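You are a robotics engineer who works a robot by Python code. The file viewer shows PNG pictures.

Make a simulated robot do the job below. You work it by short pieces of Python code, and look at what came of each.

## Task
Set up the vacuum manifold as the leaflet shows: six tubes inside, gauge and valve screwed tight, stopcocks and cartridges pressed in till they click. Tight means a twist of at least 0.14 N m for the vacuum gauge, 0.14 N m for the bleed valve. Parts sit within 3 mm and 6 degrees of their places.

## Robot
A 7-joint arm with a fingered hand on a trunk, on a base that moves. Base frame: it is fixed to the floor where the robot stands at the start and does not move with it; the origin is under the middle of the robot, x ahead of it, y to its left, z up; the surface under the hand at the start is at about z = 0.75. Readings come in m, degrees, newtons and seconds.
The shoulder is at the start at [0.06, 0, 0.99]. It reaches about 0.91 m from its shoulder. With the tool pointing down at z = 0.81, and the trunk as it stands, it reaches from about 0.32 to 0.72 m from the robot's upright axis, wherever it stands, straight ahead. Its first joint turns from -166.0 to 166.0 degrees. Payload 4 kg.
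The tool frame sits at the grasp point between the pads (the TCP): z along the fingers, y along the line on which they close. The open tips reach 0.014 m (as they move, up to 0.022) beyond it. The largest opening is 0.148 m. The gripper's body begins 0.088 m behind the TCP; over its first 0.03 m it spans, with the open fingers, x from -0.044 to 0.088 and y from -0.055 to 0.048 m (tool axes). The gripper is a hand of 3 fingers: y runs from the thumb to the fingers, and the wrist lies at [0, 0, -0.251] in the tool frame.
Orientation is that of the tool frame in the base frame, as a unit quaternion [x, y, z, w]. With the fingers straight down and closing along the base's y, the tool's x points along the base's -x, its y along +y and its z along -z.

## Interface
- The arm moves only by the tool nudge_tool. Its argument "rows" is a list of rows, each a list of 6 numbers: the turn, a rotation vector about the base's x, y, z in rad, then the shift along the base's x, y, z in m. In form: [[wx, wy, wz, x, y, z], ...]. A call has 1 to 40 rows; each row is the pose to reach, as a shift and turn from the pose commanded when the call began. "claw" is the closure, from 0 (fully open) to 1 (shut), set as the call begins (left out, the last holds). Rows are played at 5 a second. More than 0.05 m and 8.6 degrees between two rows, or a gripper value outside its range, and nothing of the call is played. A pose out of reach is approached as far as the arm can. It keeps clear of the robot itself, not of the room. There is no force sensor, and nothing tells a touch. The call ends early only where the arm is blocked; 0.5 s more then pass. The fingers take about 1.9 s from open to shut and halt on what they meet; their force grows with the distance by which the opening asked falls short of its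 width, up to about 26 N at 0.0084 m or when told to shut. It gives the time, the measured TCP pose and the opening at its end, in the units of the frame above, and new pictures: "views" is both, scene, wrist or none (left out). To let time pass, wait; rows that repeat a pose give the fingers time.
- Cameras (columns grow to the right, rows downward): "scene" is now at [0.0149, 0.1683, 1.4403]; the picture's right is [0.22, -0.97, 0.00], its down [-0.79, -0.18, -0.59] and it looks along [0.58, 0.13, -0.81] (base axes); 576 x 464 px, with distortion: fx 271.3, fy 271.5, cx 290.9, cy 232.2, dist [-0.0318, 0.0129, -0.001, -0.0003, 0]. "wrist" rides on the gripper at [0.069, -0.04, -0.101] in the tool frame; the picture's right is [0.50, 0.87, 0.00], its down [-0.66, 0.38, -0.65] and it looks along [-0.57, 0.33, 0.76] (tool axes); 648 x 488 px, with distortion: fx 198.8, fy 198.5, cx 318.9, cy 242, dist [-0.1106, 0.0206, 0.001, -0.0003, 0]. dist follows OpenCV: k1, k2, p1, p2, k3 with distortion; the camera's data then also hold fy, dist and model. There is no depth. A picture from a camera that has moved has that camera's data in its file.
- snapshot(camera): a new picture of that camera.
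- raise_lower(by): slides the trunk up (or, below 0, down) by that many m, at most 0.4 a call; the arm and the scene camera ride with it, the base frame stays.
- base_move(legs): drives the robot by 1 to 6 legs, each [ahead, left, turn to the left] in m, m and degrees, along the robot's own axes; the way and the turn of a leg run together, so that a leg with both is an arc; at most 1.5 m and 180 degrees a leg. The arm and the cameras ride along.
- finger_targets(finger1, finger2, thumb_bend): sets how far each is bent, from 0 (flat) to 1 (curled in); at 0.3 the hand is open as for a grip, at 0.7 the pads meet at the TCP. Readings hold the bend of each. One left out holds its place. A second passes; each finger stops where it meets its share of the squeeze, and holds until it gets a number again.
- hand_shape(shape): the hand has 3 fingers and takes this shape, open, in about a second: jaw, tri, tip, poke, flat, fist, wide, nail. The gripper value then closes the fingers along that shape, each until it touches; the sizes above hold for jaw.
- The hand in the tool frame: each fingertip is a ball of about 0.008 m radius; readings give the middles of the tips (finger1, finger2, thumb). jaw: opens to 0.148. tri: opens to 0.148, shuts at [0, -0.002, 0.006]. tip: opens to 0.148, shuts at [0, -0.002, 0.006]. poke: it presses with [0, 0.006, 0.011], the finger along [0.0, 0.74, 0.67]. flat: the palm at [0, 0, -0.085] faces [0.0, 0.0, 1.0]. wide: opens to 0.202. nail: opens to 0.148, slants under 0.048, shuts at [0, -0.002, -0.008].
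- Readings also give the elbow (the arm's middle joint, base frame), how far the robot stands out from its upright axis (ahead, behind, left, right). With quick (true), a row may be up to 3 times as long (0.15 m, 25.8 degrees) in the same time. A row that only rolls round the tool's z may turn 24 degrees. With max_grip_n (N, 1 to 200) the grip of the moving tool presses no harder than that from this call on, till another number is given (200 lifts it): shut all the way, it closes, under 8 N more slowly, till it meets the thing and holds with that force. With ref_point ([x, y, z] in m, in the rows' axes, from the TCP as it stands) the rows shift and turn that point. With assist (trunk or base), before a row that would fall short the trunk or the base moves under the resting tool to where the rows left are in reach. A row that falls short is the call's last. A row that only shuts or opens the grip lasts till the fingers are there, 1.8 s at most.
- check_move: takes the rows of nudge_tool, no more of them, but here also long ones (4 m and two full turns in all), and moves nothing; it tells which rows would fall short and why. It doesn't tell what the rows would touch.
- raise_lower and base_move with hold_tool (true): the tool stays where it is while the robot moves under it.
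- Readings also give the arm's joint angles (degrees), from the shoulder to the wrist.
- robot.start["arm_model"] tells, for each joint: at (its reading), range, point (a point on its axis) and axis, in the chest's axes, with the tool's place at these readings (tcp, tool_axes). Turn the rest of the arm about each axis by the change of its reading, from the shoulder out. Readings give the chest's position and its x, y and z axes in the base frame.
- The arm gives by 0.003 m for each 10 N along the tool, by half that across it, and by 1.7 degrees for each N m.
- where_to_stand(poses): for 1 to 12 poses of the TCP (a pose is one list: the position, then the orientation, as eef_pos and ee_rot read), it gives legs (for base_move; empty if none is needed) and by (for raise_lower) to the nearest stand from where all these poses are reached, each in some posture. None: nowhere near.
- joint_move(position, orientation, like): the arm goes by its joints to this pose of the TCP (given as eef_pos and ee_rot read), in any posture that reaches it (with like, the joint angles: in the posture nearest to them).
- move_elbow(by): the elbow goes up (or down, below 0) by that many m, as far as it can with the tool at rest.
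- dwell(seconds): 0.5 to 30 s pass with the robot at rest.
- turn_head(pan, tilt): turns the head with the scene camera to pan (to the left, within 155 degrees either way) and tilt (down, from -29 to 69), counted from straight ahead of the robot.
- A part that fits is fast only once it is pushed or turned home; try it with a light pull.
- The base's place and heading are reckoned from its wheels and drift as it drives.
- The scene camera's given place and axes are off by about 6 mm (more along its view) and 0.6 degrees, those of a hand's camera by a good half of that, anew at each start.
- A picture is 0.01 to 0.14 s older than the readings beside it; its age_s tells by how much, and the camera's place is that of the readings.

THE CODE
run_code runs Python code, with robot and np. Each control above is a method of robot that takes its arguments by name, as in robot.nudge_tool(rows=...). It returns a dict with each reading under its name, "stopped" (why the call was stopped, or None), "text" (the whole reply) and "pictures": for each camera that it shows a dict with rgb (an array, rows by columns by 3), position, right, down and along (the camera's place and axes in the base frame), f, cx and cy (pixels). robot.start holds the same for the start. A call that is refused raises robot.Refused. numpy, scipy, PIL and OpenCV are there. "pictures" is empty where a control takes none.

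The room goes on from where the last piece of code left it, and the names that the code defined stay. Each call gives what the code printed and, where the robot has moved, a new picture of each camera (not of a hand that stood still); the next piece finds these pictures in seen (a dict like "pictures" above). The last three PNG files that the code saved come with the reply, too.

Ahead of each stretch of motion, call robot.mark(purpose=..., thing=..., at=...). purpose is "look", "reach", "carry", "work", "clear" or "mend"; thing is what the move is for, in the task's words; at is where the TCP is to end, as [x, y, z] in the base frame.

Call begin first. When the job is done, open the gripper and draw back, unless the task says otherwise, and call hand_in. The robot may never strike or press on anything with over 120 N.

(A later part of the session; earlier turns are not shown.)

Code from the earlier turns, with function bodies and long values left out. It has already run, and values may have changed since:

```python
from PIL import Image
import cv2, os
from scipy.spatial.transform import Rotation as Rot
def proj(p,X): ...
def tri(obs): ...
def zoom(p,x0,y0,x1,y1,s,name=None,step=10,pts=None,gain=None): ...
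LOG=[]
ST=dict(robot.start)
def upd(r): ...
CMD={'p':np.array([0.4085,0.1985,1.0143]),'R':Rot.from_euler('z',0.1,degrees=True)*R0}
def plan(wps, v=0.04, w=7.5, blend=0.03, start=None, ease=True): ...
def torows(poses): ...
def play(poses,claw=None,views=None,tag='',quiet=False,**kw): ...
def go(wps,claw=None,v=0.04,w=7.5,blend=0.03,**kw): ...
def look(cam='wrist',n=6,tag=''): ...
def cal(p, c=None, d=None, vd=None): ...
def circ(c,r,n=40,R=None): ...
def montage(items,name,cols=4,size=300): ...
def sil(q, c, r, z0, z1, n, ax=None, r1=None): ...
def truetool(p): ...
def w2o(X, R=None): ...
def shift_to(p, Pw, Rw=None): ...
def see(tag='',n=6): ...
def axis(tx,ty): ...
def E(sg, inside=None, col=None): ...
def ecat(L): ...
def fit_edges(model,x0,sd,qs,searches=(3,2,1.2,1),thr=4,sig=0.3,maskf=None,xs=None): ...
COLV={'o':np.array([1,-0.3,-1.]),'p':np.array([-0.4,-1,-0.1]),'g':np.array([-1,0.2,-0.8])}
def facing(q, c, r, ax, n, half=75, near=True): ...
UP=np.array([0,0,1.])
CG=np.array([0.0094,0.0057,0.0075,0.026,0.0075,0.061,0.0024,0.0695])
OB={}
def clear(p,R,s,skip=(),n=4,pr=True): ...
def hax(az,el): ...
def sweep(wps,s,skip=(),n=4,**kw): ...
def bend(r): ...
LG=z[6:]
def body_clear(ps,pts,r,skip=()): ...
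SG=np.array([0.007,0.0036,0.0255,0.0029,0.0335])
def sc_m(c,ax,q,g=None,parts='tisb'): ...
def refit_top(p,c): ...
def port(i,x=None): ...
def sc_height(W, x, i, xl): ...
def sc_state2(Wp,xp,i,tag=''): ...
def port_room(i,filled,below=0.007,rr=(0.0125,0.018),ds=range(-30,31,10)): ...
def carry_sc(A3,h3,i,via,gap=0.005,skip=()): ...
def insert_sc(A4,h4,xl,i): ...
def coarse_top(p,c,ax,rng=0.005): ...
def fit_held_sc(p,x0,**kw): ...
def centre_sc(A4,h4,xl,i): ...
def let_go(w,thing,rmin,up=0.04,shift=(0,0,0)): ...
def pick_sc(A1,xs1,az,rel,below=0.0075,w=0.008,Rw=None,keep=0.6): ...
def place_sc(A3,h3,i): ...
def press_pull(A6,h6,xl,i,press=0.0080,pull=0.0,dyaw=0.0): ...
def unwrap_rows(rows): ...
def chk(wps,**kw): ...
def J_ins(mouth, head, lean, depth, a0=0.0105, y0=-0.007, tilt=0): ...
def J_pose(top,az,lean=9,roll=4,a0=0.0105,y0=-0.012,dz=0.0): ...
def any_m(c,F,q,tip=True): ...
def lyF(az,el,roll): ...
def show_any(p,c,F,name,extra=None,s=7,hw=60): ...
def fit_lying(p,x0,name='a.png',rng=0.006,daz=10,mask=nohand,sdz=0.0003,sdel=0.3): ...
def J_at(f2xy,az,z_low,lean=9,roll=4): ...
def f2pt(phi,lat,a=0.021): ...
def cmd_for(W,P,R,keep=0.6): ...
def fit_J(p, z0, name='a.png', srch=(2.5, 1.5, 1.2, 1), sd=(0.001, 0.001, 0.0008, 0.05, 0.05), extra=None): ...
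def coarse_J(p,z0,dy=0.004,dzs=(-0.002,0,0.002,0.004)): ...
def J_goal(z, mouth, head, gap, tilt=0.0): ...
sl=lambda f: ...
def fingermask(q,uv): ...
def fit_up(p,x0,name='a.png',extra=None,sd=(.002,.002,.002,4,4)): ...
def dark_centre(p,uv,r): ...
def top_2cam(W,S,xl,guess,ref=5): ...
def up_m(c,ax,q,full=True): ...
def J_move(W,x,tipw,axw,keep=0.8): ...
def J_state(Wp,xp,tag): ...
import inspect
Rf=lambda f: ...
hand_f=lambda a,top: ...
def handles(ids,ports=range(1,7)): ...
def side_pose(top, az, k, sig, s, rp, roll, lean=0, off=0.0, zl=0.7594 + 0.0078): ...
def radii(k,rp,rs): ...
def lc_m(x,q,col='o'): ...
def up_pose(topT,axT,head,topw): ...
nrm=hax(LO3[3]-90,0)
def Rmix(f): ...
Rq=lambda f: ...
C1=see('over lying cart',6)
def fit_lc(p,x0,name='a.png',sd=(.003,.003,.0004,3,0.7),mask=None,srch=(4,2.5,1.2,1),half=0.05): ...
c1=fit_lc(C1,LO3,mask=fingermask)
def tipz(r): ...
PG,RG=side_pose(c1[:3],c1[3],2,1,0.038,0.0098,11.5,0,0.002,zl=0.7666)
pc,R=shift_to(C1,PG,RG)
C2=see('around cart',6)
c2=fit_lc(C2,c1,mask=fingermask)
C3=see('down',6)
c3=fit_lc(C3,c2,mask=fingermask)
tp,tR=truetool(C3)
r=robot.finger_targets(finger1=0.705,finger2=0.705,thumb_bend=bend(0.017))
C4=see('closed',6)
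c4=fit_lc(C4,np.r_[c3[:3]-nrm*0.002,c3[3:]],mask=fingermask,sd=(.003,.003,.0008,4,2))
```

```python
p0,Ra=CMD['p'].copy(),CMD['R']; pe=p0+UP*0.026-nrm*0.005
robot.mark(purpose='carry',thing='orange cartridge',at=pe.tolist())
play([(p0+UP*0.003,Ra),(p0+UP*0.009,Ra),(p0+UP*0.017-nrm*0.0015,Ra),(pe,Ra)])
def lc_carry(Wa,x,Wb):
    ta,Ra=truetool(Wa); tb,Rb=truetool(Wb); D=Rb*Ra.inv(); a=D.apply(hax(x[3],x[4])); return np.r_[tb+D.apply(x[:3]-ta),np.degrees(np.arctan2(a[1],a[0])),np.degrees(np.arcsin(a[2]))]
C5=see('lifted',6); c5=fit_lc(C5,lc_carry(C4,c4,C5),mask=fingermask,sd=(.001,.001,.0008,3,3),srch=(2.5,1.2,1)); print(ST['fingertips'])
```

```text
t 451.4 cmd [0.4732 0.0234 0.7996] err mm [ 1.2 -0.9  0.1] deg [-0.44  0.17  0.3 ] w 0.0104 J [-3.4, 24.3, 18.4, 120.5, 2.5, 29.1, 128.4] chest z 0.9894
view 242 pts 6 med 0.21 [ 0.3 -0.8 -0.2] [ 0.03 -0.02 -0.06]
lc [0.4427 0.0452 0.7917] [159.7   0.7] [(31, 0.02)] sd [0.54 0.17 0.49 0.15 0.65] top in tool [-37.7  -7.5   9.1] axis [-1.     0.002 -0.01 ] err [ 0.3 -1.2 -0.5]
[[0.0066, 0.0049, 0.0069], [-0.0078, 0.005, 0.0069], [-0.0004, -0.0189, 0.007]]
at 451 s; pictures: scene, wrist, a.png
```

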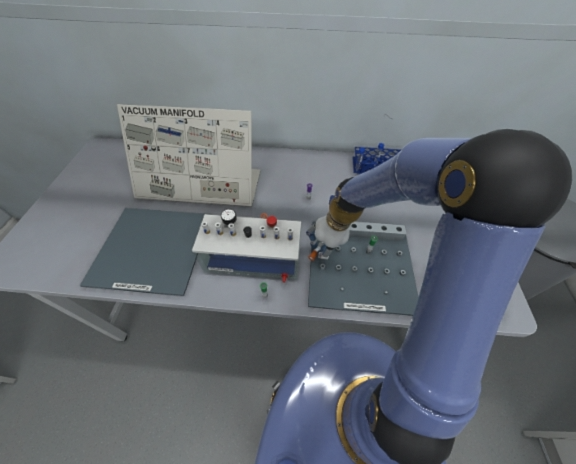

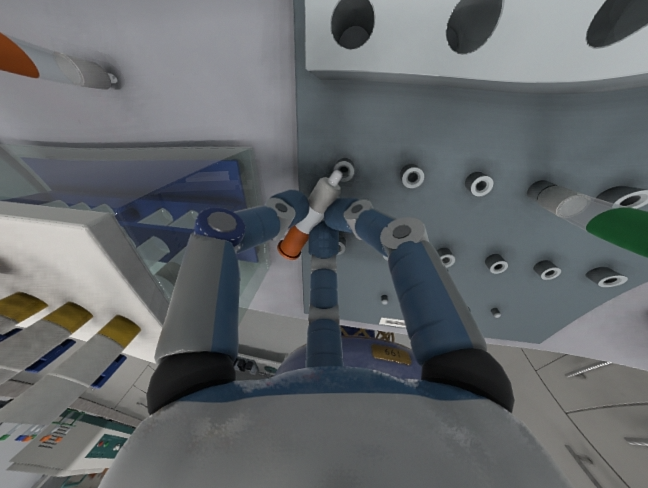

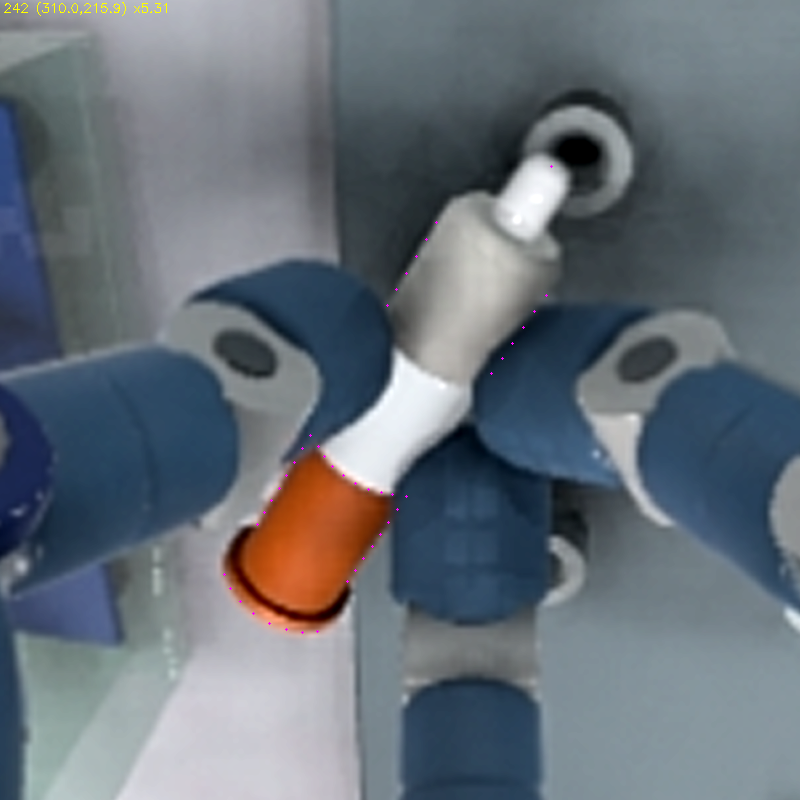

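```python
OB.pop('orange2',None); OB.pop('orange2tip',None)
tp,tR=truetool(C5); topT=tR.inv().apply(c5[:3]-tp); axT=tR.inv().apply(hax(c5[3],c5[4]))
SH=0.0268
Pu,Ru=up_pose(topT,axT,82,port(5)+UP*(SH+CG[7]+0.010)); pu,Ru_=shift_to(C5,Pu,Ru); print(pu)
p0,Ra=CMD['p'].copy(),CMD['R']; rv=(Ru_*Ra.inv()).as_rotvec(); Rq=lambda f:Rot.from_rotvec(rv*f)*Ra
wps=[(p0+[-0.008,-0.016,0.06],Rq(0.06)),(np.r_[0.45,0.02,0.94],Rq(0.4)),(np.r_[0.432,0.075,0.985],Rq(0.85)),(pu+UP*0.018,Ru_),(pu,Ru_,0.012)]
rr=[0.009,0.009,0.0235]
sweep(wps,rr,n=6,blend=0.015); print(sorted(body_clear(plan(wps,v=0.01,w=2,blend=0.015),np.array([topT-axT*s for s in(0,0.03,0.06,0.066)]),0.009))[:3]); print(chk(wps,blend=0.015),len(plan(wps,blend=0.015,v=0.03,w=6)))
```

```text
[0.42478399 0.13148048 0.95189046]
[(12.6, 'lid', 'thmid', 0.0), (12.8, 'chamber', 'thmid', 0.0), (19.5, 't5', 'f1tip', 0.98), (20.0, 't6', 'f1mid', 0.98), (25.1, 'ringB1', 'f1tip', 0.0), (29.8, 'ringA1', 'f2tip', 0.0)]
[(4, 't5'), (12, 't5'), (20, 'ringB1')]
every row is in reach
fingertips at the last pose, as now bent (base frame): [[0.421, 0.138, 0.944], [0.421, 0.138, 0.959], [0.445, 0.135, 0.951]] 22
at 451 s; pictures: scene, wrist
```

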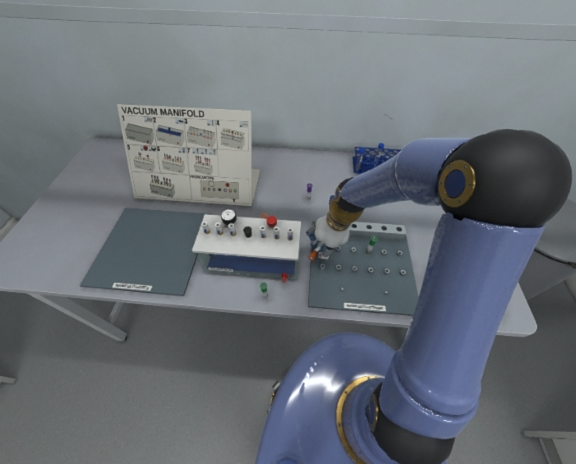

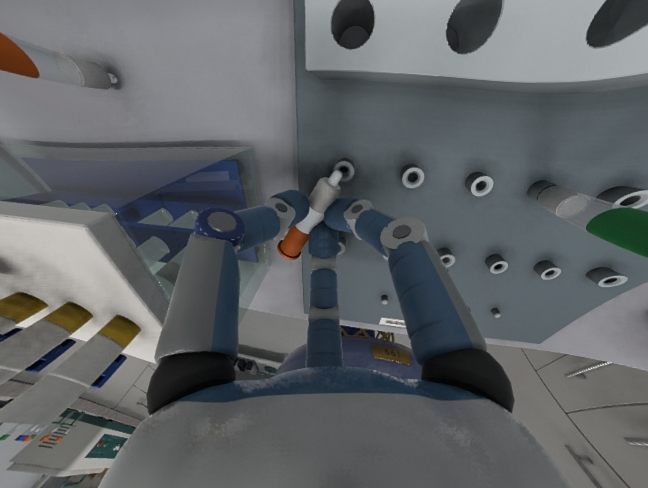

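```python
robot.mark(purpose='carry',thing='orange cartridge',at=pu.tolist())
go(wps,blend=0.015,v=0.03,w=6)
C6=see('cart over 5',6); S6=look('scene',6); print(ST['fingertips'])
Image.fromarray(cv2.resize(C6['rgb'],None,fx=2,fy=2,interpolation=cv2.INTER_CUBIC)).save('w.png')
montage([(C6,port(5)+UP*0.05,0.05,None),(S6,port(5)+UP*0.05,0.06,None)],'a.png',2,700)
```

```text
t 456.2 cmd [0.4248 0.1315 0.9519] err mm [ 0.6 -1.2 -2.5] deg [-0.03 -0.22  0.48] w 0.0095 J [26.0, 35.9, 35.3, 138.9, 99.1, 68.0, 96.7] chest z 0.989
view 243 pts 20 med 0.17 [ 0.7 -0.3  0.6] [ 0.04 -0.08 -0.08]
[[0.0066, 0.0049, 0.0069], [-0.0085, 0.0044, 0.0069], [-0.0003, -0.0172, 0.0072]]
at 456 s; pictures: scene, wrist, w.png, a.png
```

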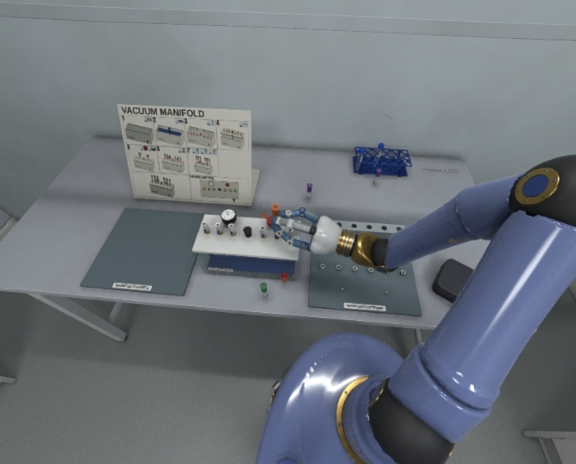

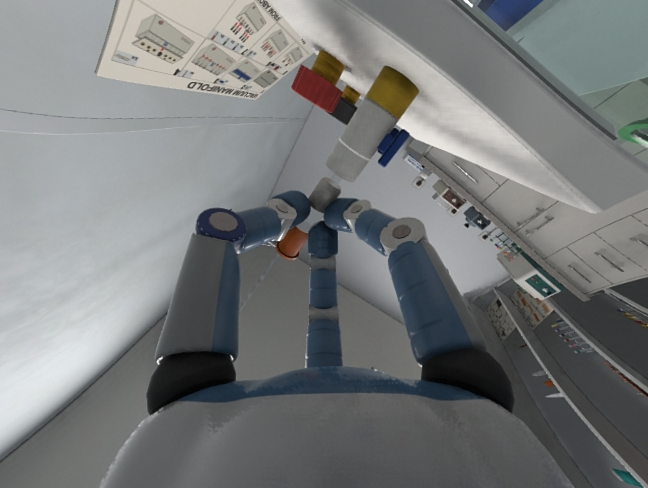

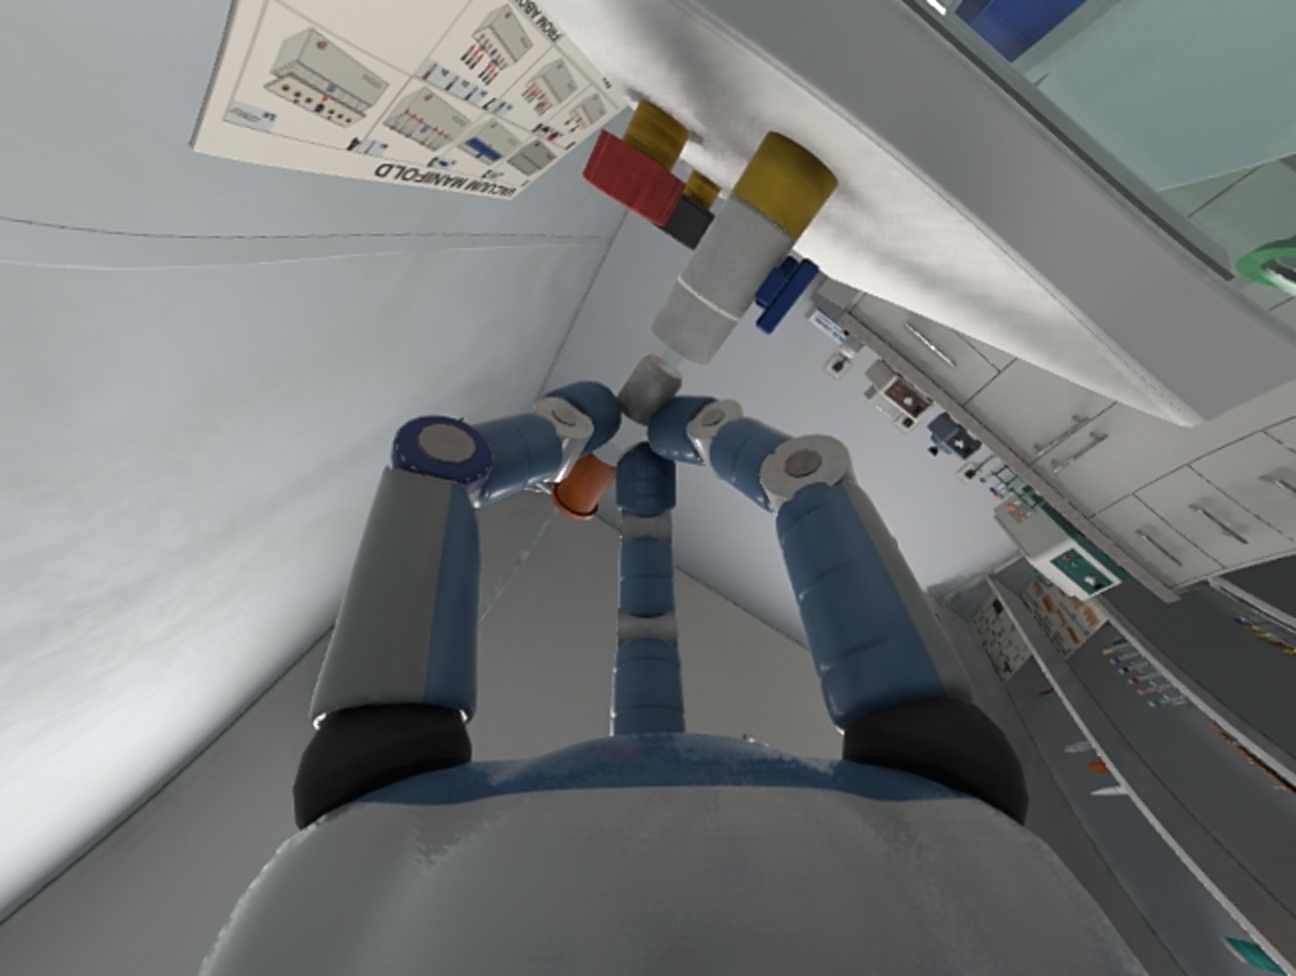

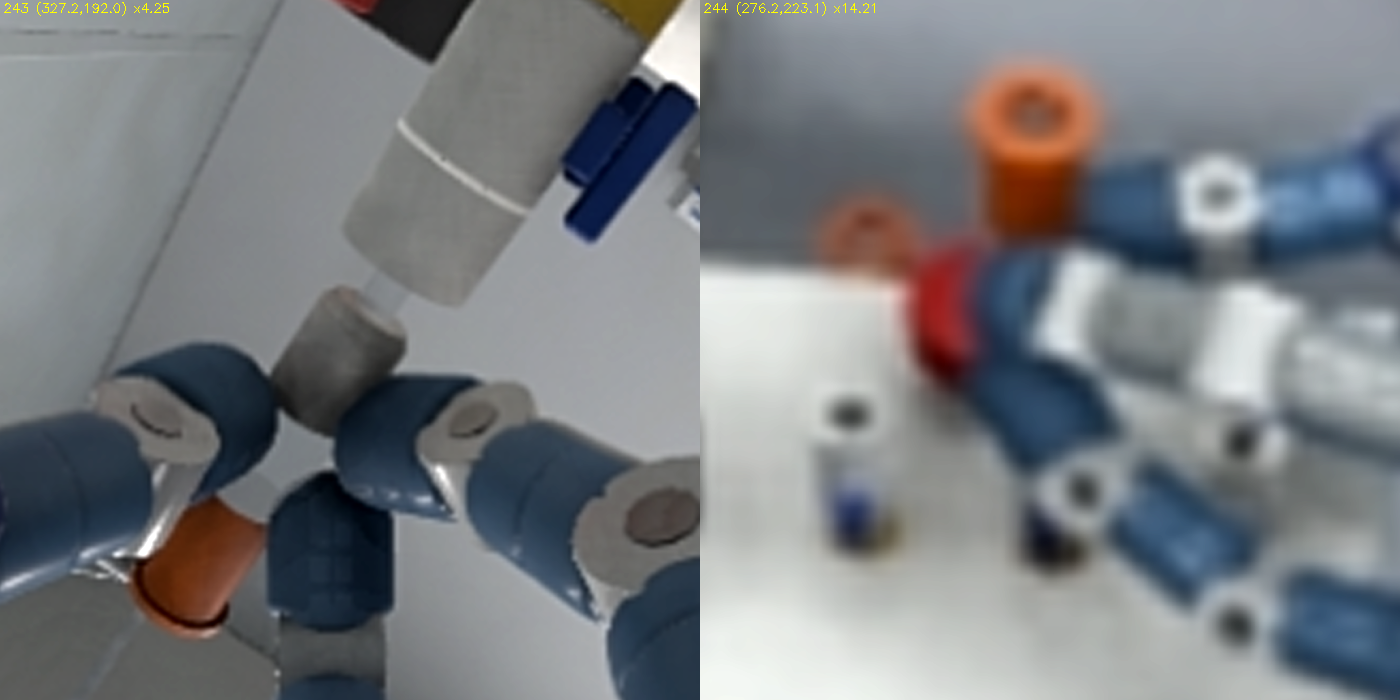

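```python
ims=[zoom(LOG[k],268,160,348,270,6,None,20,gain=True) for k in(241,242,243)]; Image.fromarray(np.hstack(ims)).save('a.png')
def uc_m(x,q,col='o',low=True):
    c=x[:3]; ax=axis(x[3],x[4]); C=COLV[col]
    Ls=[E(s,c-ax*0.015,C) for s in sil(q,c,CG[2],-CG[3]+0.001,-0.005,8,ax)]+[E(facing(q,c-ax*CG[3],CG[2],ax,8,55),c-ax*0.015,C),E(facing(q,c,CG[0],ax,10,75),c-ax*0.01,C)]
    if low: Ls+=[E(s) for s in sil(q,c,CG[2],-CG[5]+0.002,-0.048,6,ax)]
    return ecat(Ls)
tp,tR=truetool(C6); a=tR.apply(axT); x0=np.r_[tp+tR.apply(topT),np.degrees(np.arctan(a[:2]/a[2]))]; print(x0)
q=cal(C6); u6,s,st=fit_edges(uc_m,x0,[.002,.002,.001,4,4],[q],searches=(2.5,1.2,1),thr=5,maskf=fingermask); print(u6,s,st,(tR.inv().apply(u6[:3]-tp)*1000).round(1),tR.inv().apply(axis(u6[3],u6[4])))
montage([(C6,u6[:3]-UP*0.04,0.045,np.r_[uc_m(u6,q)[0],[u6[:3]-axis(u6[3],u6[4])*CG[7]],sc_m(port(6)+UP*SH,UP,q,np.r_[SG[0],0.004,SG[2:]])[0]])],'b.png',1,1000)
```

```text
[ 0.43549061  0.13943627  0.98821202 -0.1394591  -0.05612292]
[ 0.43636882  0.13868792  0.98910843  1.55150187 -4.64588455] [1.13144899e-04 5.12840112e-04 5.52805624e-04 1.44153837e-01
 6.97818939e-01] [(31, 0.12)] [-38.6  -8.5   8.5] [-0.99565655 -0.03815623 -0.08492431]
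at 456 s; pictures: a.png, b.png
```

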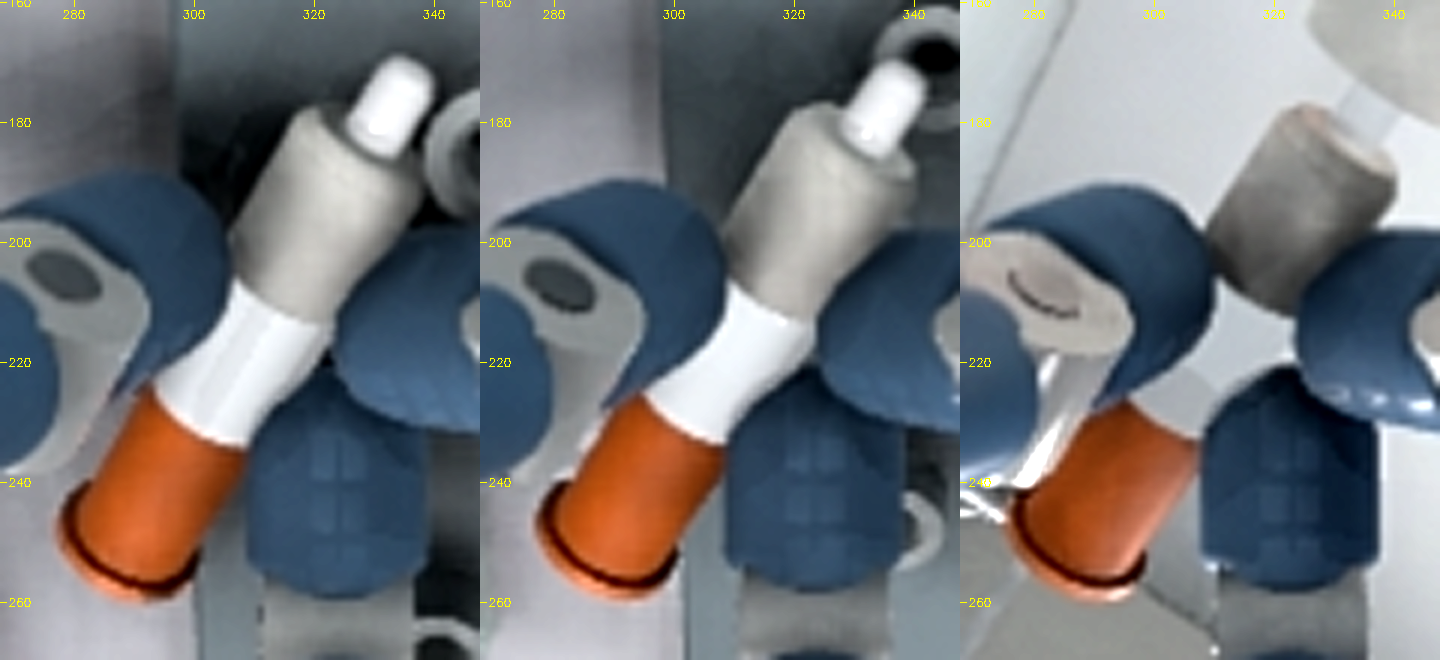

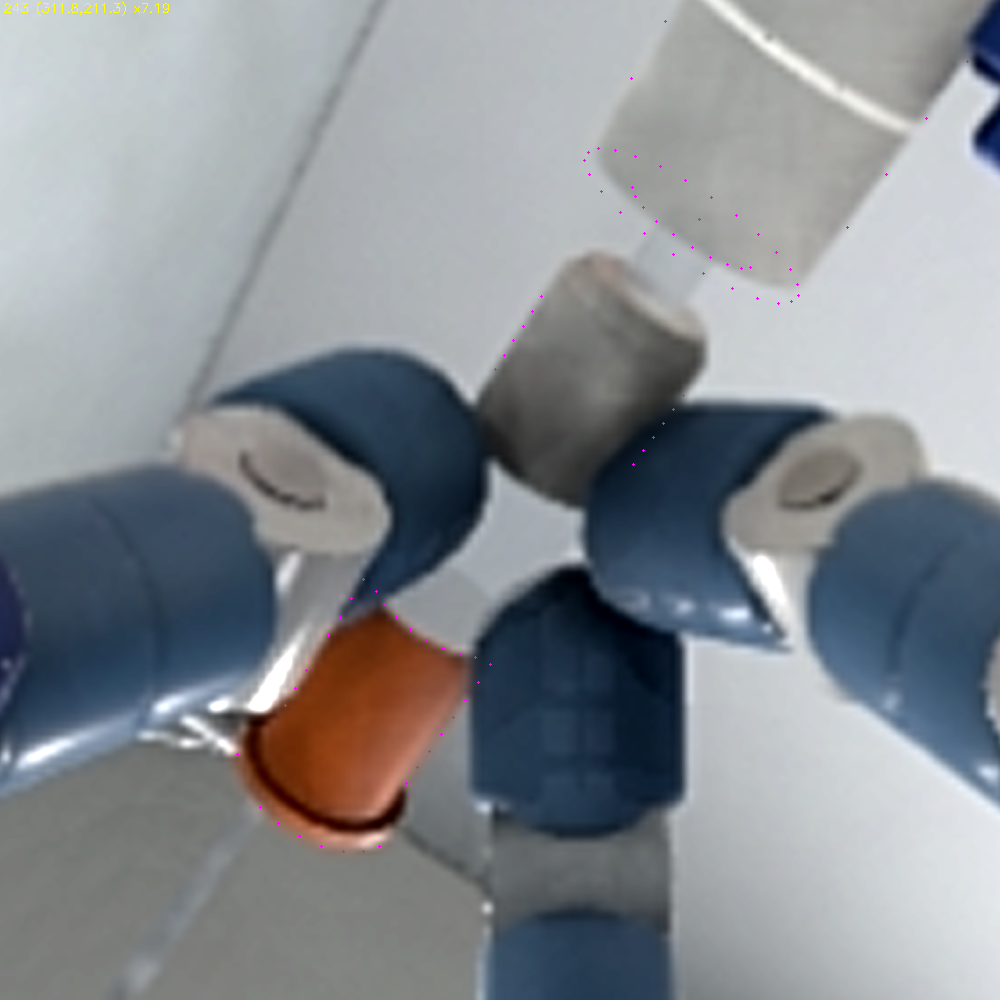

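```python
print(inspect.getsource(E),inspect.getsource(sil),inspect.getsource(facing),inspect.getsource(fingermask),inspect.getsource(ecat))
def full_m(c,ax,q,g,parts='obfcwst',col='o'):
    rf,rb,Lb,Lc,rw,Lw,rs,rt,L,tf=g; C=COLV[col]; Ls=[]
    if 'o' in parts: Ls+=[E(s,c-ax*0.015,C) for s in sil(q,c,rb,-Lb+0.001,-0.005,8,ax)]
    if 'b' in parts: Ls+=[E(facing(q,c-ax*Lb,rb,ax,8,55),c-ax*0.015,C)]
    if 'f' in parts: Ls+=[E(facing(q,c,rf,ax,10,75),c-ax*0.01,C)]
    if 'c' in parts: Ls+=[E(facing(q,c-ax*Lc,rw,ax,8,50))]
    if 'w' in parts: Ls+=[E(s) for s in sil(q,c,rw,-Lw+0.002,-Lc-0.002,10,ax)]
    if 's' in parts: Ls+=[E(s) for s in sil(q,c,rt,-L+0.003,-Lw-0.003,5,ax)]
    return ecat(Ls)
G0=np.array([0.0095,0.00743,0.0259,0.0425,0.0075,0.0595,0.006,0.0027,0.0695,0.001])
qs=[cal(LOG[k]) for k in(238,239,240)]
def mm(x,q): return full_m(np.r_[x[:2],0.7669],hax(x[2],0),q,np.r_[x[3:8],G0[5:7],x[8],G0[8:]])
x,s,st=fit_edges(mm,np.r_[c3[:2],c3[3],G0[:5],G0[7]],[.001,.001,1,.0005,.0005,.001,.002,.0005,.0005],qs[1:],searches=(2.5,1.2,1),thr=5,maskf=fingermask); print(x.round(5),st)
GF=np.r_[x[3:8],G0[5:7],x[8],G0[8:]]
out=[]
for k,x0_ in((241,c4),(242,c5),(243,None)):
    W=LOG[k]; tp,tR=truetool(W); q=cal(W)
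    def m2(z,q): return full_m(tp+tR.apply(z[:3]),tR.apply(np.array([-1,z[3],z[4]])/np.linalg.norm([1,z[3],z[4]])),q,GF)
    z,s,st=fit_edges(m2,np.r_[topT,0,0],[.002,.002,.003,.1,.1],[q],searches=(2.5,1.2,1),thr=5,maskf=fingermask)
    print(k,(z[:3]*1000).round(1),z[3:].round(3),(s*1000).round(1),st,'at grip',((z[:3]-np.array([-1,z[3],z[4]])*0.038)*1000).round(1),'tip',((z[:3]-np.array([-1,z[3],z[4]])*CG[7])*1000).round(1)); out.append((W,tp+tR.apply(z[:3]+[0.035,0,0]),0.04,m2(z,q)[0]))
montage(out,'a.png',3,500)
```

```text
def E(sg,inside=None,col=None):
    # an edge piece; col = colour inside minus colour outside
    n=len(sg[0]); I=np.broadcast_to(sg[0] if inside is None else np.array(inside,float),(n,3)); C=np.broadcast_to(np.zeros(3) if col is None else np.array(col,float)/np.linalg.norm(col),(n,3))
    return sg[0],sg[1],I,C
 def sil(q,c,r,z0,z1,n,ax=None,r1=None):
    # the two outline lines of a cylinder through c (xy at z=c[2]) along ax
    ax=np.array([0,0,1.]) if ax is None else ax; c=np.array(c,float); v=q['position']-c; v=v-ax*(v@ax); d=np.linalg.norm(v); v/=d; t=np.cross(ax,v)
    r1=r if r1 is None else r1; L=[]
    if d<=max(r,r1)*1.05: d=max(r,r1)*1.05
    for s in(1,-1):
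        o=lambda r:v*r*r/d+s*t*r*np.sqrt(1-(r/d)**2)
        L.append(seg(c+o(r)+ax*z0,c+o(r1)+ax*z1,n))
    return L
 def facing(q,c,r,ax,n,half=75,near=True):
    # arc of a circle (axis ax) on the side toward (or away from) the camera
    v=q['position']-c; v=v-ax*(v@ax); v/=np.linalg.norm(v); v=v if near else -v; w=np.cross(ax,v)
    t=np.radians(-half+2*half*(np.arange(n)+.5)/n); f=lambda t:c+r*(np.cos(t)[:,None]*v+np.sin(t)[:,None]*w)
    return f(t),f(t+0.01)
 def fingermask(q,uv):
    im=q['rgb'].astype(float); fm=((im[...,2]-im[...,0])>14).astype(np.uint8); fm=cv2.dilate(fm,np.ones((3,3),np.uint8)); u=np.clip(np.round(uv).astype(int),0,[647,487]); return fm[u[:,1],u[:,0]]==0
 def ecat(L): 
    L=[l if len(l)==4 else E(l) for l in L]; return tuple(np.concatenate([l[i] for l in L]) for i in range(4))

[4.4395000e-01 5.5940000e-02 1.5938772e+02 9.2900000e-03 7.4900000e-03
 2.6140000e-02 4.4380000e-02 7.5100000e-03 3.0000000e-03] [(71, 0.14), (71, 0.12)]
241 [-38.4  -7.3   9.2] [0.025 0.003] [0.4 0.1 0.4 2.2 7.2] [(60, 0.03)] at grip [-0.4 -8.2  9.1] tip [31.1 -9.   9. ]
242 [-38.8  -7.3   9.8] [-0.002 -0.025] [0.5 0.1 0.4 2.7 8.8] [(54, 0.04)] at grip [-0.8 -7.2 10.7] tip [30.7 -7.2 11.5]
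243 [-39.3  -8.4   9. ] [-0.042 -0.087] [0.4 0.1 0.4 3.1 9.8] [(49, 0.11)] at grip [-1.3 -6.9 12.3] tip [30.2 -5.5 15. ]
at 456 s; pictures: a.png
```

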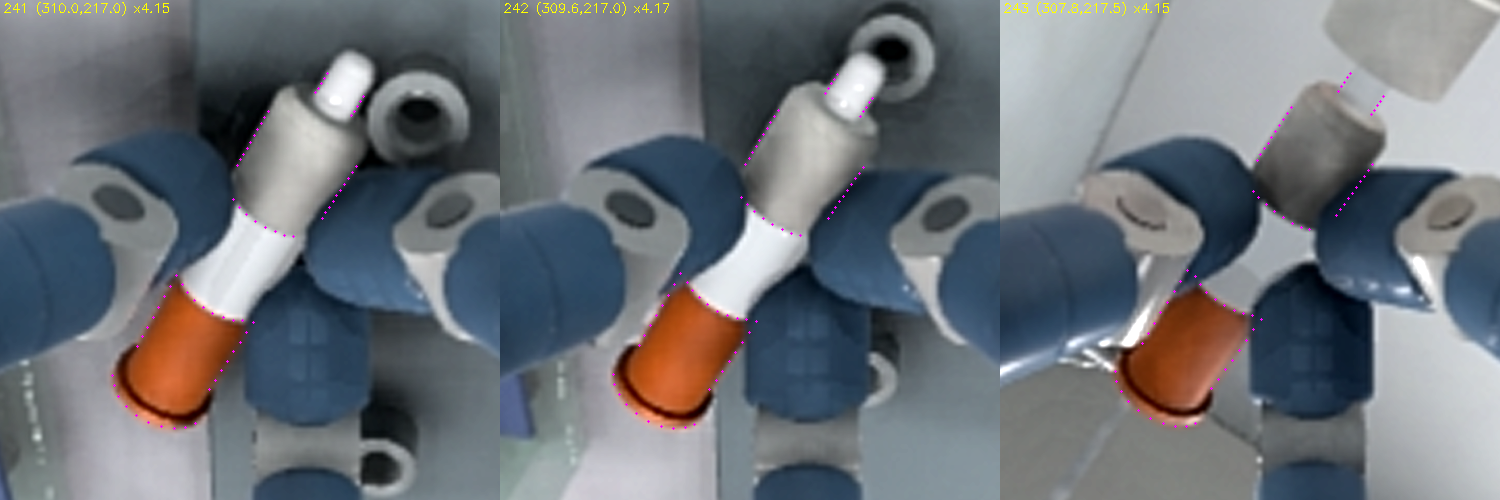

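```python
print(LG)
zc=z.copy(); W=C6; tp,tR=truetool(W); q=cal(W); ax=tR.apply(np.array([-1,zc[3],zc[4]])/np.linalg.norm([1,zc[3],zc[4]])); top=tp+tR.apply(zc[:3]); tip=top-ax*CG[7]
print('cam',q['position'],'top',top,'tip',tip,'ax',ax)
def s6_m(x,q):
    c=x[:3]; m=c-UP*x[3]
    return ecat([E(s) for s in sil(q,c,x[4],-0.017,-0.002,10,UP)]+[E(facing(q,c,x[4],UP,10,65))]+[E(s) for s in sil(q,m,0.007,-0.008,-0.001,6,UP)]+[E(facing(q,m,0.007,UP,10,65)),E(facing(q,m-UP*LG[6],0.007,UP,8,50))])
for sdr in(1e-6,0.0004):
    x6,s,st=fit_edges(s6_m,np.r_[port(6)+UP*SH,SH,0.007],[.002,.002,.001,.001,sdr],[q],searches=(4,2.5,1.2,1),thr=4); print(x6,(s*1000).round(2),st,((x6[:3]-port(6))*1000).round(1))
montage([(C6,port(6)+UP*0.01,0.025,s6_m(x6,q)[0])],'a.png',1,900)
```

```text
[0.05989313 0.13496315 0.00894604 0.01103403 0.02360249 0.00695734
 0.00969413 0.00361365 0.03825383 0.05770862 0.00387889 0.0091655 ]
cam [0.4502653  0.02543255 0.88764769] top [0.43641294 0.13917746 0.98974744] tip [0.43432767 0.14495943 0.92051977] ax [ 0.03000389 -0.08319373  0.99608161]
[0.43968729 0.10588903 0.90901778 0.02664436 0.00699996] [0.04 0.23 0.08 0.12 0.  ] [(55, 0.11)] [-0.2  1.2 26.3]
[0.4397591  0.10497885 0.90880743 0.02625164 0.00682588] [0.04 0.3  0.09 0.14 0.04] [(56, 0.11)] [-0.1  0.3 26.1]
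at 456 s; pictures: a.png
```

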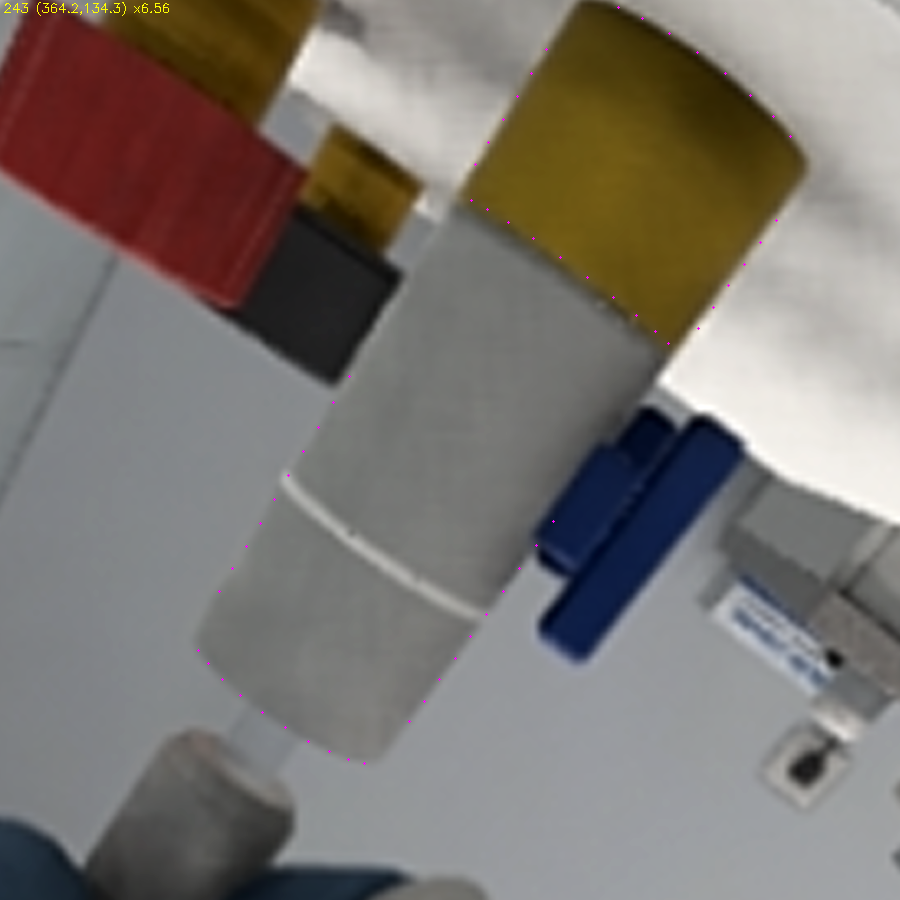

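```python
qs_=cal(S6)
T5=port(5)+[-0.00015,0.0007,0.0263]
ds=[]
for i in(2,3,4,6):
    Xr=port(i)+[-0.00015,0.0007,0.0263]; ur=dark_centre(S6,proj(qs_,Xr)[0],2.0); ds.append(ur-proj(qs_,Xr)[0]); print(i,ds[-1].round(2))
d4=np.mean(ds[1:3],0)
# flange outline in the scene picture
xf,s,st=fit_edges(lambda x,q:ecat([E(s_,x-UP*0.01,COLV['o']) for s_ in sil(q,x,0.0075,-0.02,-0.012,6,ax)]+[E(facing(q,x,0.0093,ax,14,110,False),x,COLV['o'])]),top,[.002,.004,.002],[qs_],searches=(2,1.2,1),thr=5); print(xf,st)
uf=proj(qs_,xf)[0]-d4; X,e=tri([(q,proj(q,top)[0]),(qs_,uf)]); print('top by both',X,e,'wrist only',top)
montage([(S6,top-UP*0.035,0.07,np.r_[circ(top,0.0093,24),circ(port(4)+UP*0.0263,0.007,12),circ(T5,0.007,12)])],'a.png',1,800)
```

```text
2 [0.08 0.13]
3 [-0.2   0.07]
4 [-0.06 -0.2 ]
6 [-0.63 -0.34]
[0.43722292 0.14039027 0.99084712] [(26, 0.02)]
top by both [0.43656997 0.14011762 0.99092927] [array([-0.5,  0.1]), array([-0.1,  0.1])] wrist only [0.43641294 0.13917746 0.98974744]
at 456 s; pictures: a.png
```

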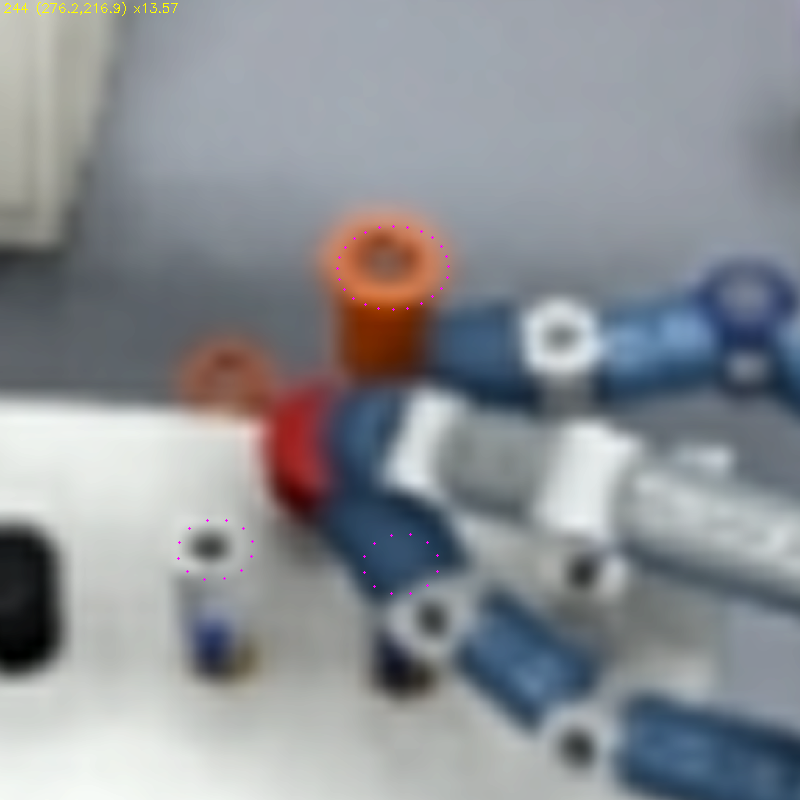

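```python
def fit_side(W,z0,sd=(.002,.002,.003,.1,.1),srch=(2.5,1.2,1),parts='obfcws'):
    tp,tR=truetool(W); q=cal(W); un=lambda z:np.array([-1,z[3],z[4]])/np.linalg.norm([1,z[3],z[4]])
    m2=lambda z,q:full_m(tp+tR.apply(z[:3]),tR.apply(un(z)),q,GF,parts)
    z,s,st=fit_edges(m2,z0,sd,[q],searches=srch,thr=5,maskf=fingermask); ax=tR.apply(un(z)); top=tp+tR.apply(z[:3])
    print('in tool',(z[:3]*1000).round(1),z[3:].round(3),st,'at grip',((z[:3]-un(z)*0.038)*1000).round(1),'tip',((z[:3]-un(z)*CG[7])*1000).round(1),'| tilt',np.degrees(ax[:2]).round(1),'tip off hole',((top-ax*CG[7]-T5)*1000).round(1),'err',((w2o(tp)-W['cmd'][0])*1000).round(1))
    return z,top,ax,m2(z,q)[0]
z0=np.r_[tR.inv().apply(top+(X-top)*0.7-tp),zc[3:]]
z6,top6,ax6,_=fit_side(C6,z0,sd=(.0002,.0002,.0002,.1,.1))
tip6=top6-ax6*CG[7]
dR=Rot.from_euler('z',13,degrees=True)*Rot.align_vectors([UP],[ax6])[0]
Pw=T5+[0,-0.0003,0.003]+dR.apply(tp-tip6); pc,R=shift_to(C6,Pw,dR*tR); print((pc-CMD['p'])*1000)
print(clear(Pw-UP*0.011,dR*tR,[0.009,0.009,0.018],pr=False)[:4])
ps=plan([(pc+UP*0.002,R),(pc,R)],v=0.006,w=5,blend=0.002); print(len(ps),robot.check_move(rows=torows(ps))['text'][:40])
```

```text
in tool [-40.   -8.3   9.6] [-0.046 -0.1  ] [(49, 0.12)] at grip [-2.2 -6.6 13.4] tip [29.1 -5.2 16.5] | tilt [ 1.8 -5.5] tip off hole [-0.4  6.3 12.3] err [ 1.1 -1.2 -1.3]
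[ 2.46728035 -5.31929569 -8.24044921]
[(4.5, 't6', 'f1tip'), (5.5, 't5', 'f1tip'), (14.0, 'lid', 'f1mid'), (17.4, 'port6', 'f1mid')]
4 every row is in reach
fingertips at the
at 456 s; pictures: scene, wrist
```

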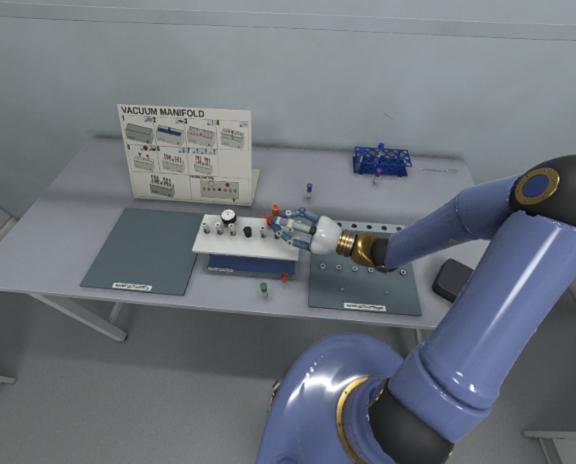

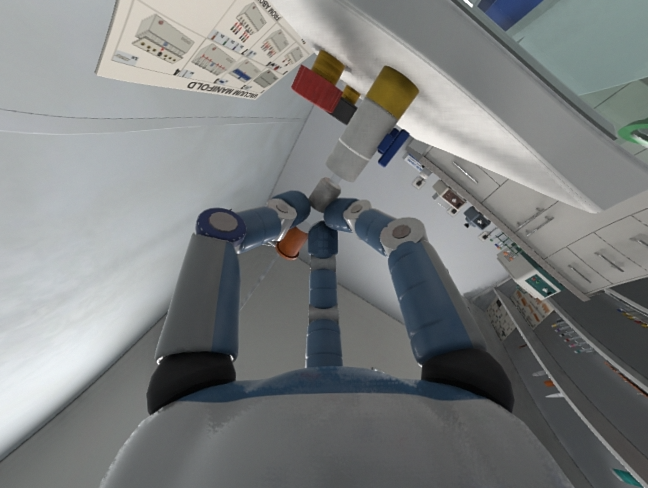

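```python
pc=pc+[0,0.0003,0]
robot.mark(purpose='carry',thing='orange cartridge',at=pc.tolist())
play(plan([(pc+UP*0.002,R),(pc,R)],v=0.008,w=5.5,blend=0.002))
C7=see('cart at 5',6); S7=look('scene',6); print(ST['fingertips'])
z7,top7,ax7,pts=fit_side(C7,z6,sd=(.0005,.001,.0008,.05,.03))
q=cal(C7); x6,s,st=fit_edges(s6_m,np.r_[port(6)+UP*SH,SH,0.0069],[.002,.002,.001,.001,1e-6],[q],searches=(4,2.5,1.2,1),thr=4); print('sc6',((x6[:3]-port(6))*1000).round(1),st)
montage([(C7,T5+UP*0.02,0.04,np.r_[pts,circ(T5,0.007,24),[T5],[top7-ax7*CG[7]]]),(C7,T5+UP*0.004,0.016,None)],'a.png',2,750)
```

```text
t 457.4 cmd [0.4273 0.1265 0.9437] err mm [-0.5 -1.4 -1.1] deg [-0.22  0.    0.53] w 0.0093 J [23.7, 36.0, 32.5, 127.9, 80.0, 67.5, 110.3] chest z 0.989
view 245 pts 22 med 0.22 [ 0.9 -0.2  0.6] [-0.01 -0.11 -0.11]
[[0.0066, 0.0049, 0.0069], [-0.0085, 0.0044, 0.0069], [0.0003, -0.0182, 0.0064]]
in tool [-39.8  -8.6   9.6] [-0.05  -0.098] [(51, 0.15)] at grip [-2.  -6.7 13.3] tip [29.3 -5.1 16.4] | tilt [0.4 0.4] tip off hole [-1.6  0.2  3.7] err [-0.5 -0.7 -0.4]
sc6 [-0.  -1.1 25.8] [(55, 0.09)]
at 457 s; pictures: scene, wrist, a.png
```

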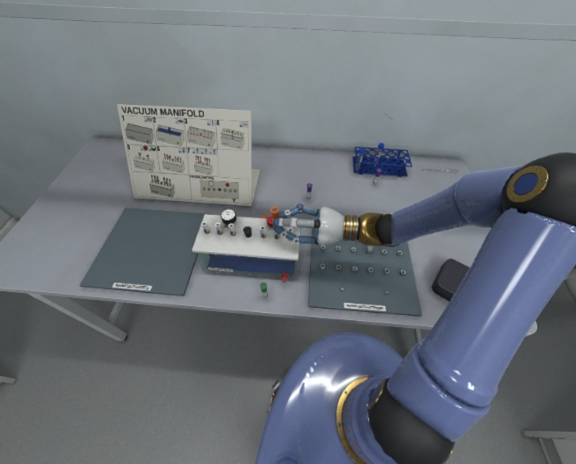

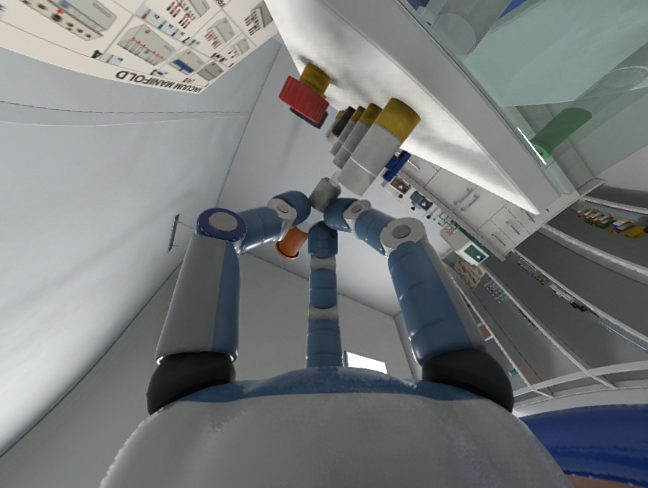

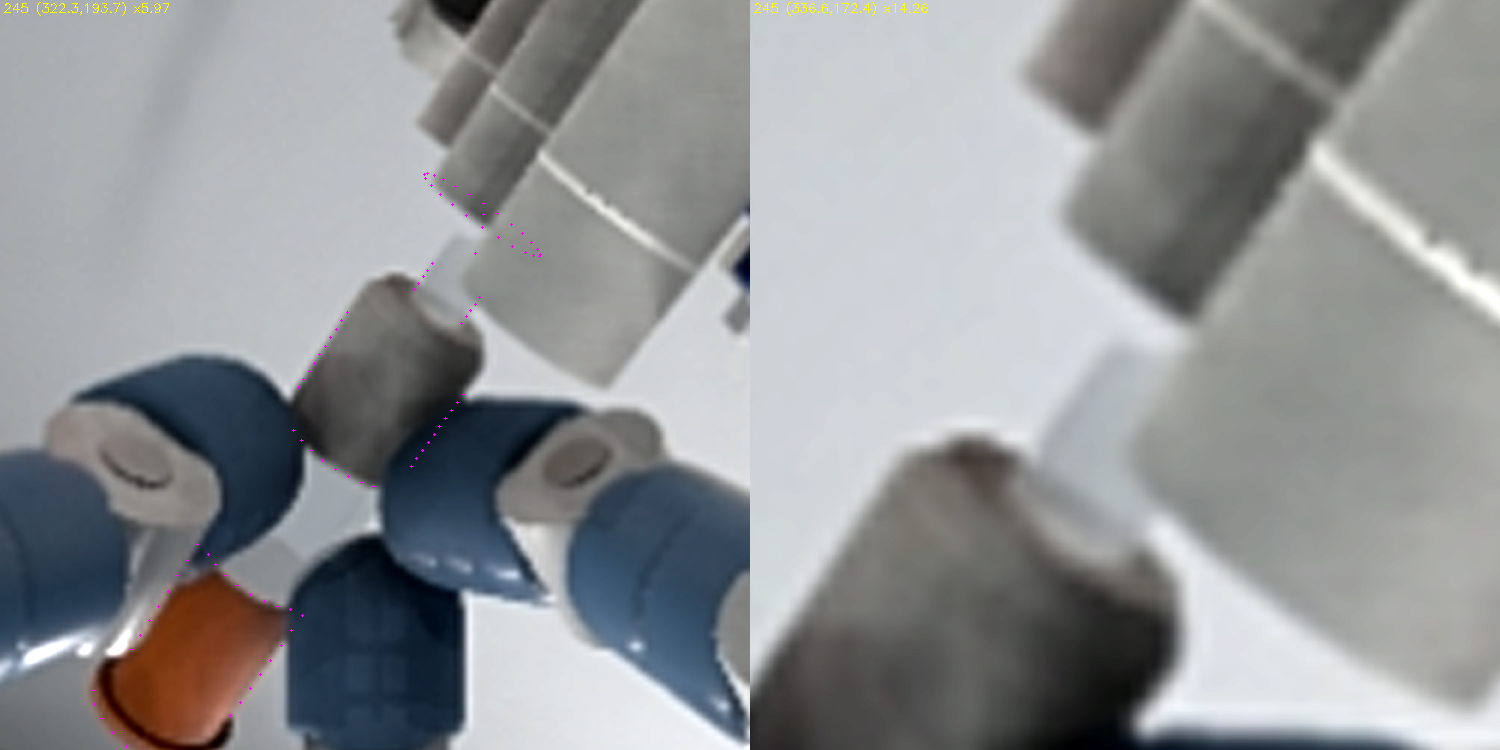

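```python
def scene_top(S,W,top,ax,refs=(2,3,4),col='o'):
    qs_=cal(S); q=cal(W); ds=[]
    for i in refs:
        Xr=port(i)+[0,0,0.0263]; ur=dark_centre(S,proj(qs_,Xr)[0],2.0); ds.append(ur-proj(qs_,Xr)[0])
    xf,s,st=fit_edges(lambda x,q:ecat([E(s_,x-UP*0.01,COLV[col]) for s_ in sil(q,x,0.0075,-0.02,-0.012,6,ax)]+[E(facing(q,x,0.0093,ax,14,110,False),x,COLV[col])]),top,[.002,.004,.002],[qs_],searches=(2,1.2,1),thr=5)
    X,e=tri([(q,proj(q,top)[0]),(qs_,proj(qs_,xf)[0]-np.mean(ds,0))]); print('refs',np.round(ds,2).tolist(),'top-port5',((X-port(5))*1000).round(1),'wrist',((top-port(5))*1000).round(1)); return X
scene_top(S6,C6,top6,ax6); X7=scene_top(S7,C7,top7,ax7)
# stopcock 6 from both wrist views with the arm's own reading as the baseline
for r_ in(0.0068,0.0069,0.0070):
    print(r_,[((fit_edges(lambda x,q:ecat([E(s) for s in sil(q,x,r_,-0.017,-0.002,10,UP)]+[E(s) for s in sil(q,x,r_,-0.034,-0.028,6,UP)]+[E(facing(q,x,r_,UP,10,65))]),port(6)+UP*0.026,[.002,.002,.001],[cal(W)],searches=(3,1.2,1),thr=4)[0]-port(6))*1000).round(1) for W in(C6,C7)])
q=cal(C7)
def s456(x,q):
    L=[]
    for i in(4,5):
        c=port(i)+np.r_[x[:2],0.026+x[2]]; a,b=sil(q,c,0.0069,-0.008,-0.001,6,UP); L.append(E(a if a[0][0,0]>b[0][0,0] else b))
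    c=port(6)+np.r_[x[:2],0.026+x[2]]; L+=[E(s) for s in sil(q,c,0.0069,-0.017,-0.002,10,UP)]+[E(facing(q,c,0.0069,UP,10,65))]
    return ecat(L)
x,s,st=fit_edges(s456,[0,0,0],[.002,.002,.001],[q],searches=(2.5,1.2,1),thr=4); print(x*1000,s*1000,st)
```

```text
refs [[-0.21, 0.13], [-0.48, 0.06], [-0.35, -0.21]] top-port5 [2.100e+00 1.000e-01 1.081e+02] wrist [  1.6   0.3 107.8]
refs [[-0.24, 0.1], [-0.51, 0.02], [-0.31, -0.22]] top-port5 [ -0.9   2.2 100.9] wrist [-1.3  1.4 99.5]
0.0068 [array([ 0. , -0.5, 25.9]), array([ 0.5, -2.4, 25.6])]
0.0069 [array([-0.1,  0.6, 26.2]), array([-0. , -1.3, 25.8])]
0.007 [array([-0.2,  1.6, 26.5]), array([-0.5, -0.2, 26. ])]
[-0.23389359 -0.8465825  -0.07459602] [0.13311343 0.28513982 0.07712525] [(42, 0.14)]
at 457 s; pictures: none, as the robot has not moved
```

```python
T5=port(5)+[-0.0002,-0.0005,0.026]
p0=CMD['p']+[0.0014,-0.0017,0]; R=CMD['R']
robot.mark(purpose='carry',thing='orange cartridge',at=(p0-UP*0.0098).tolist())
play([(p0-UP*0.001,R),(p0-UP*0.0035,R),(p0-UP*0.0065,R),(p0-UP*0.0098,R)])
C8=see('cart in 5',6); S8=look('scene',6); print(ST['fingertips'])
z8,top8,ax8,pts=fit_side(C8,z7,sd=(.001,.001,.001,.05,.05),parts='obfcw'); X8=scene_top(S8,C8,top8,ax8)
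montage([(C8,T5+UP*0.02,0.04,np.r_[pts,circ(T5,0.007,24),[T5],[top8-ax8*CG[7]]]),(C8,T5+UP*0.002,0.016,None)],'a.png',2,750)
```

```text
t 458.5 cmd [0.4287 0.1248 0.9339] err mm [-0.1 -2.2 -0.4] deg [ 0.19 -0.17  0.25] w 0.0076 J [23.6, 37.8, 32.0, 127.5, 79.5, 67.5, 108.9] chest z 0.9891
view 247 pts 21 med 0.24 [ 0.4 -0.5  0.3] [ 0.05 -0.08 -0.08]
[[0.0056, 0.0053, 0.0072], [-0.0104, 0.004, 0.0066], [0.0007, -0.017, 0.0057]]
in tool [-39.8 -10.2  10.1] [-0.069 -0.082] [(21, 0.1)] at grip [-2.  -7.6 13.2] tip [29.3 -5.4 15.8] | tilt [1.  1.1] tip off hole [ 1.1 -1.1 -3.7] err [ 0.3 -1.1  1.6]
refs [[-0.18, 0.08], [-0.42, 0.05], [-0.35, -0.06]] top-port5 [ 1.9  3.5 95.8] wrist [ 2.2 -0.3 91.8]
at 459 s; pictures: scene, wrist, a.png
```

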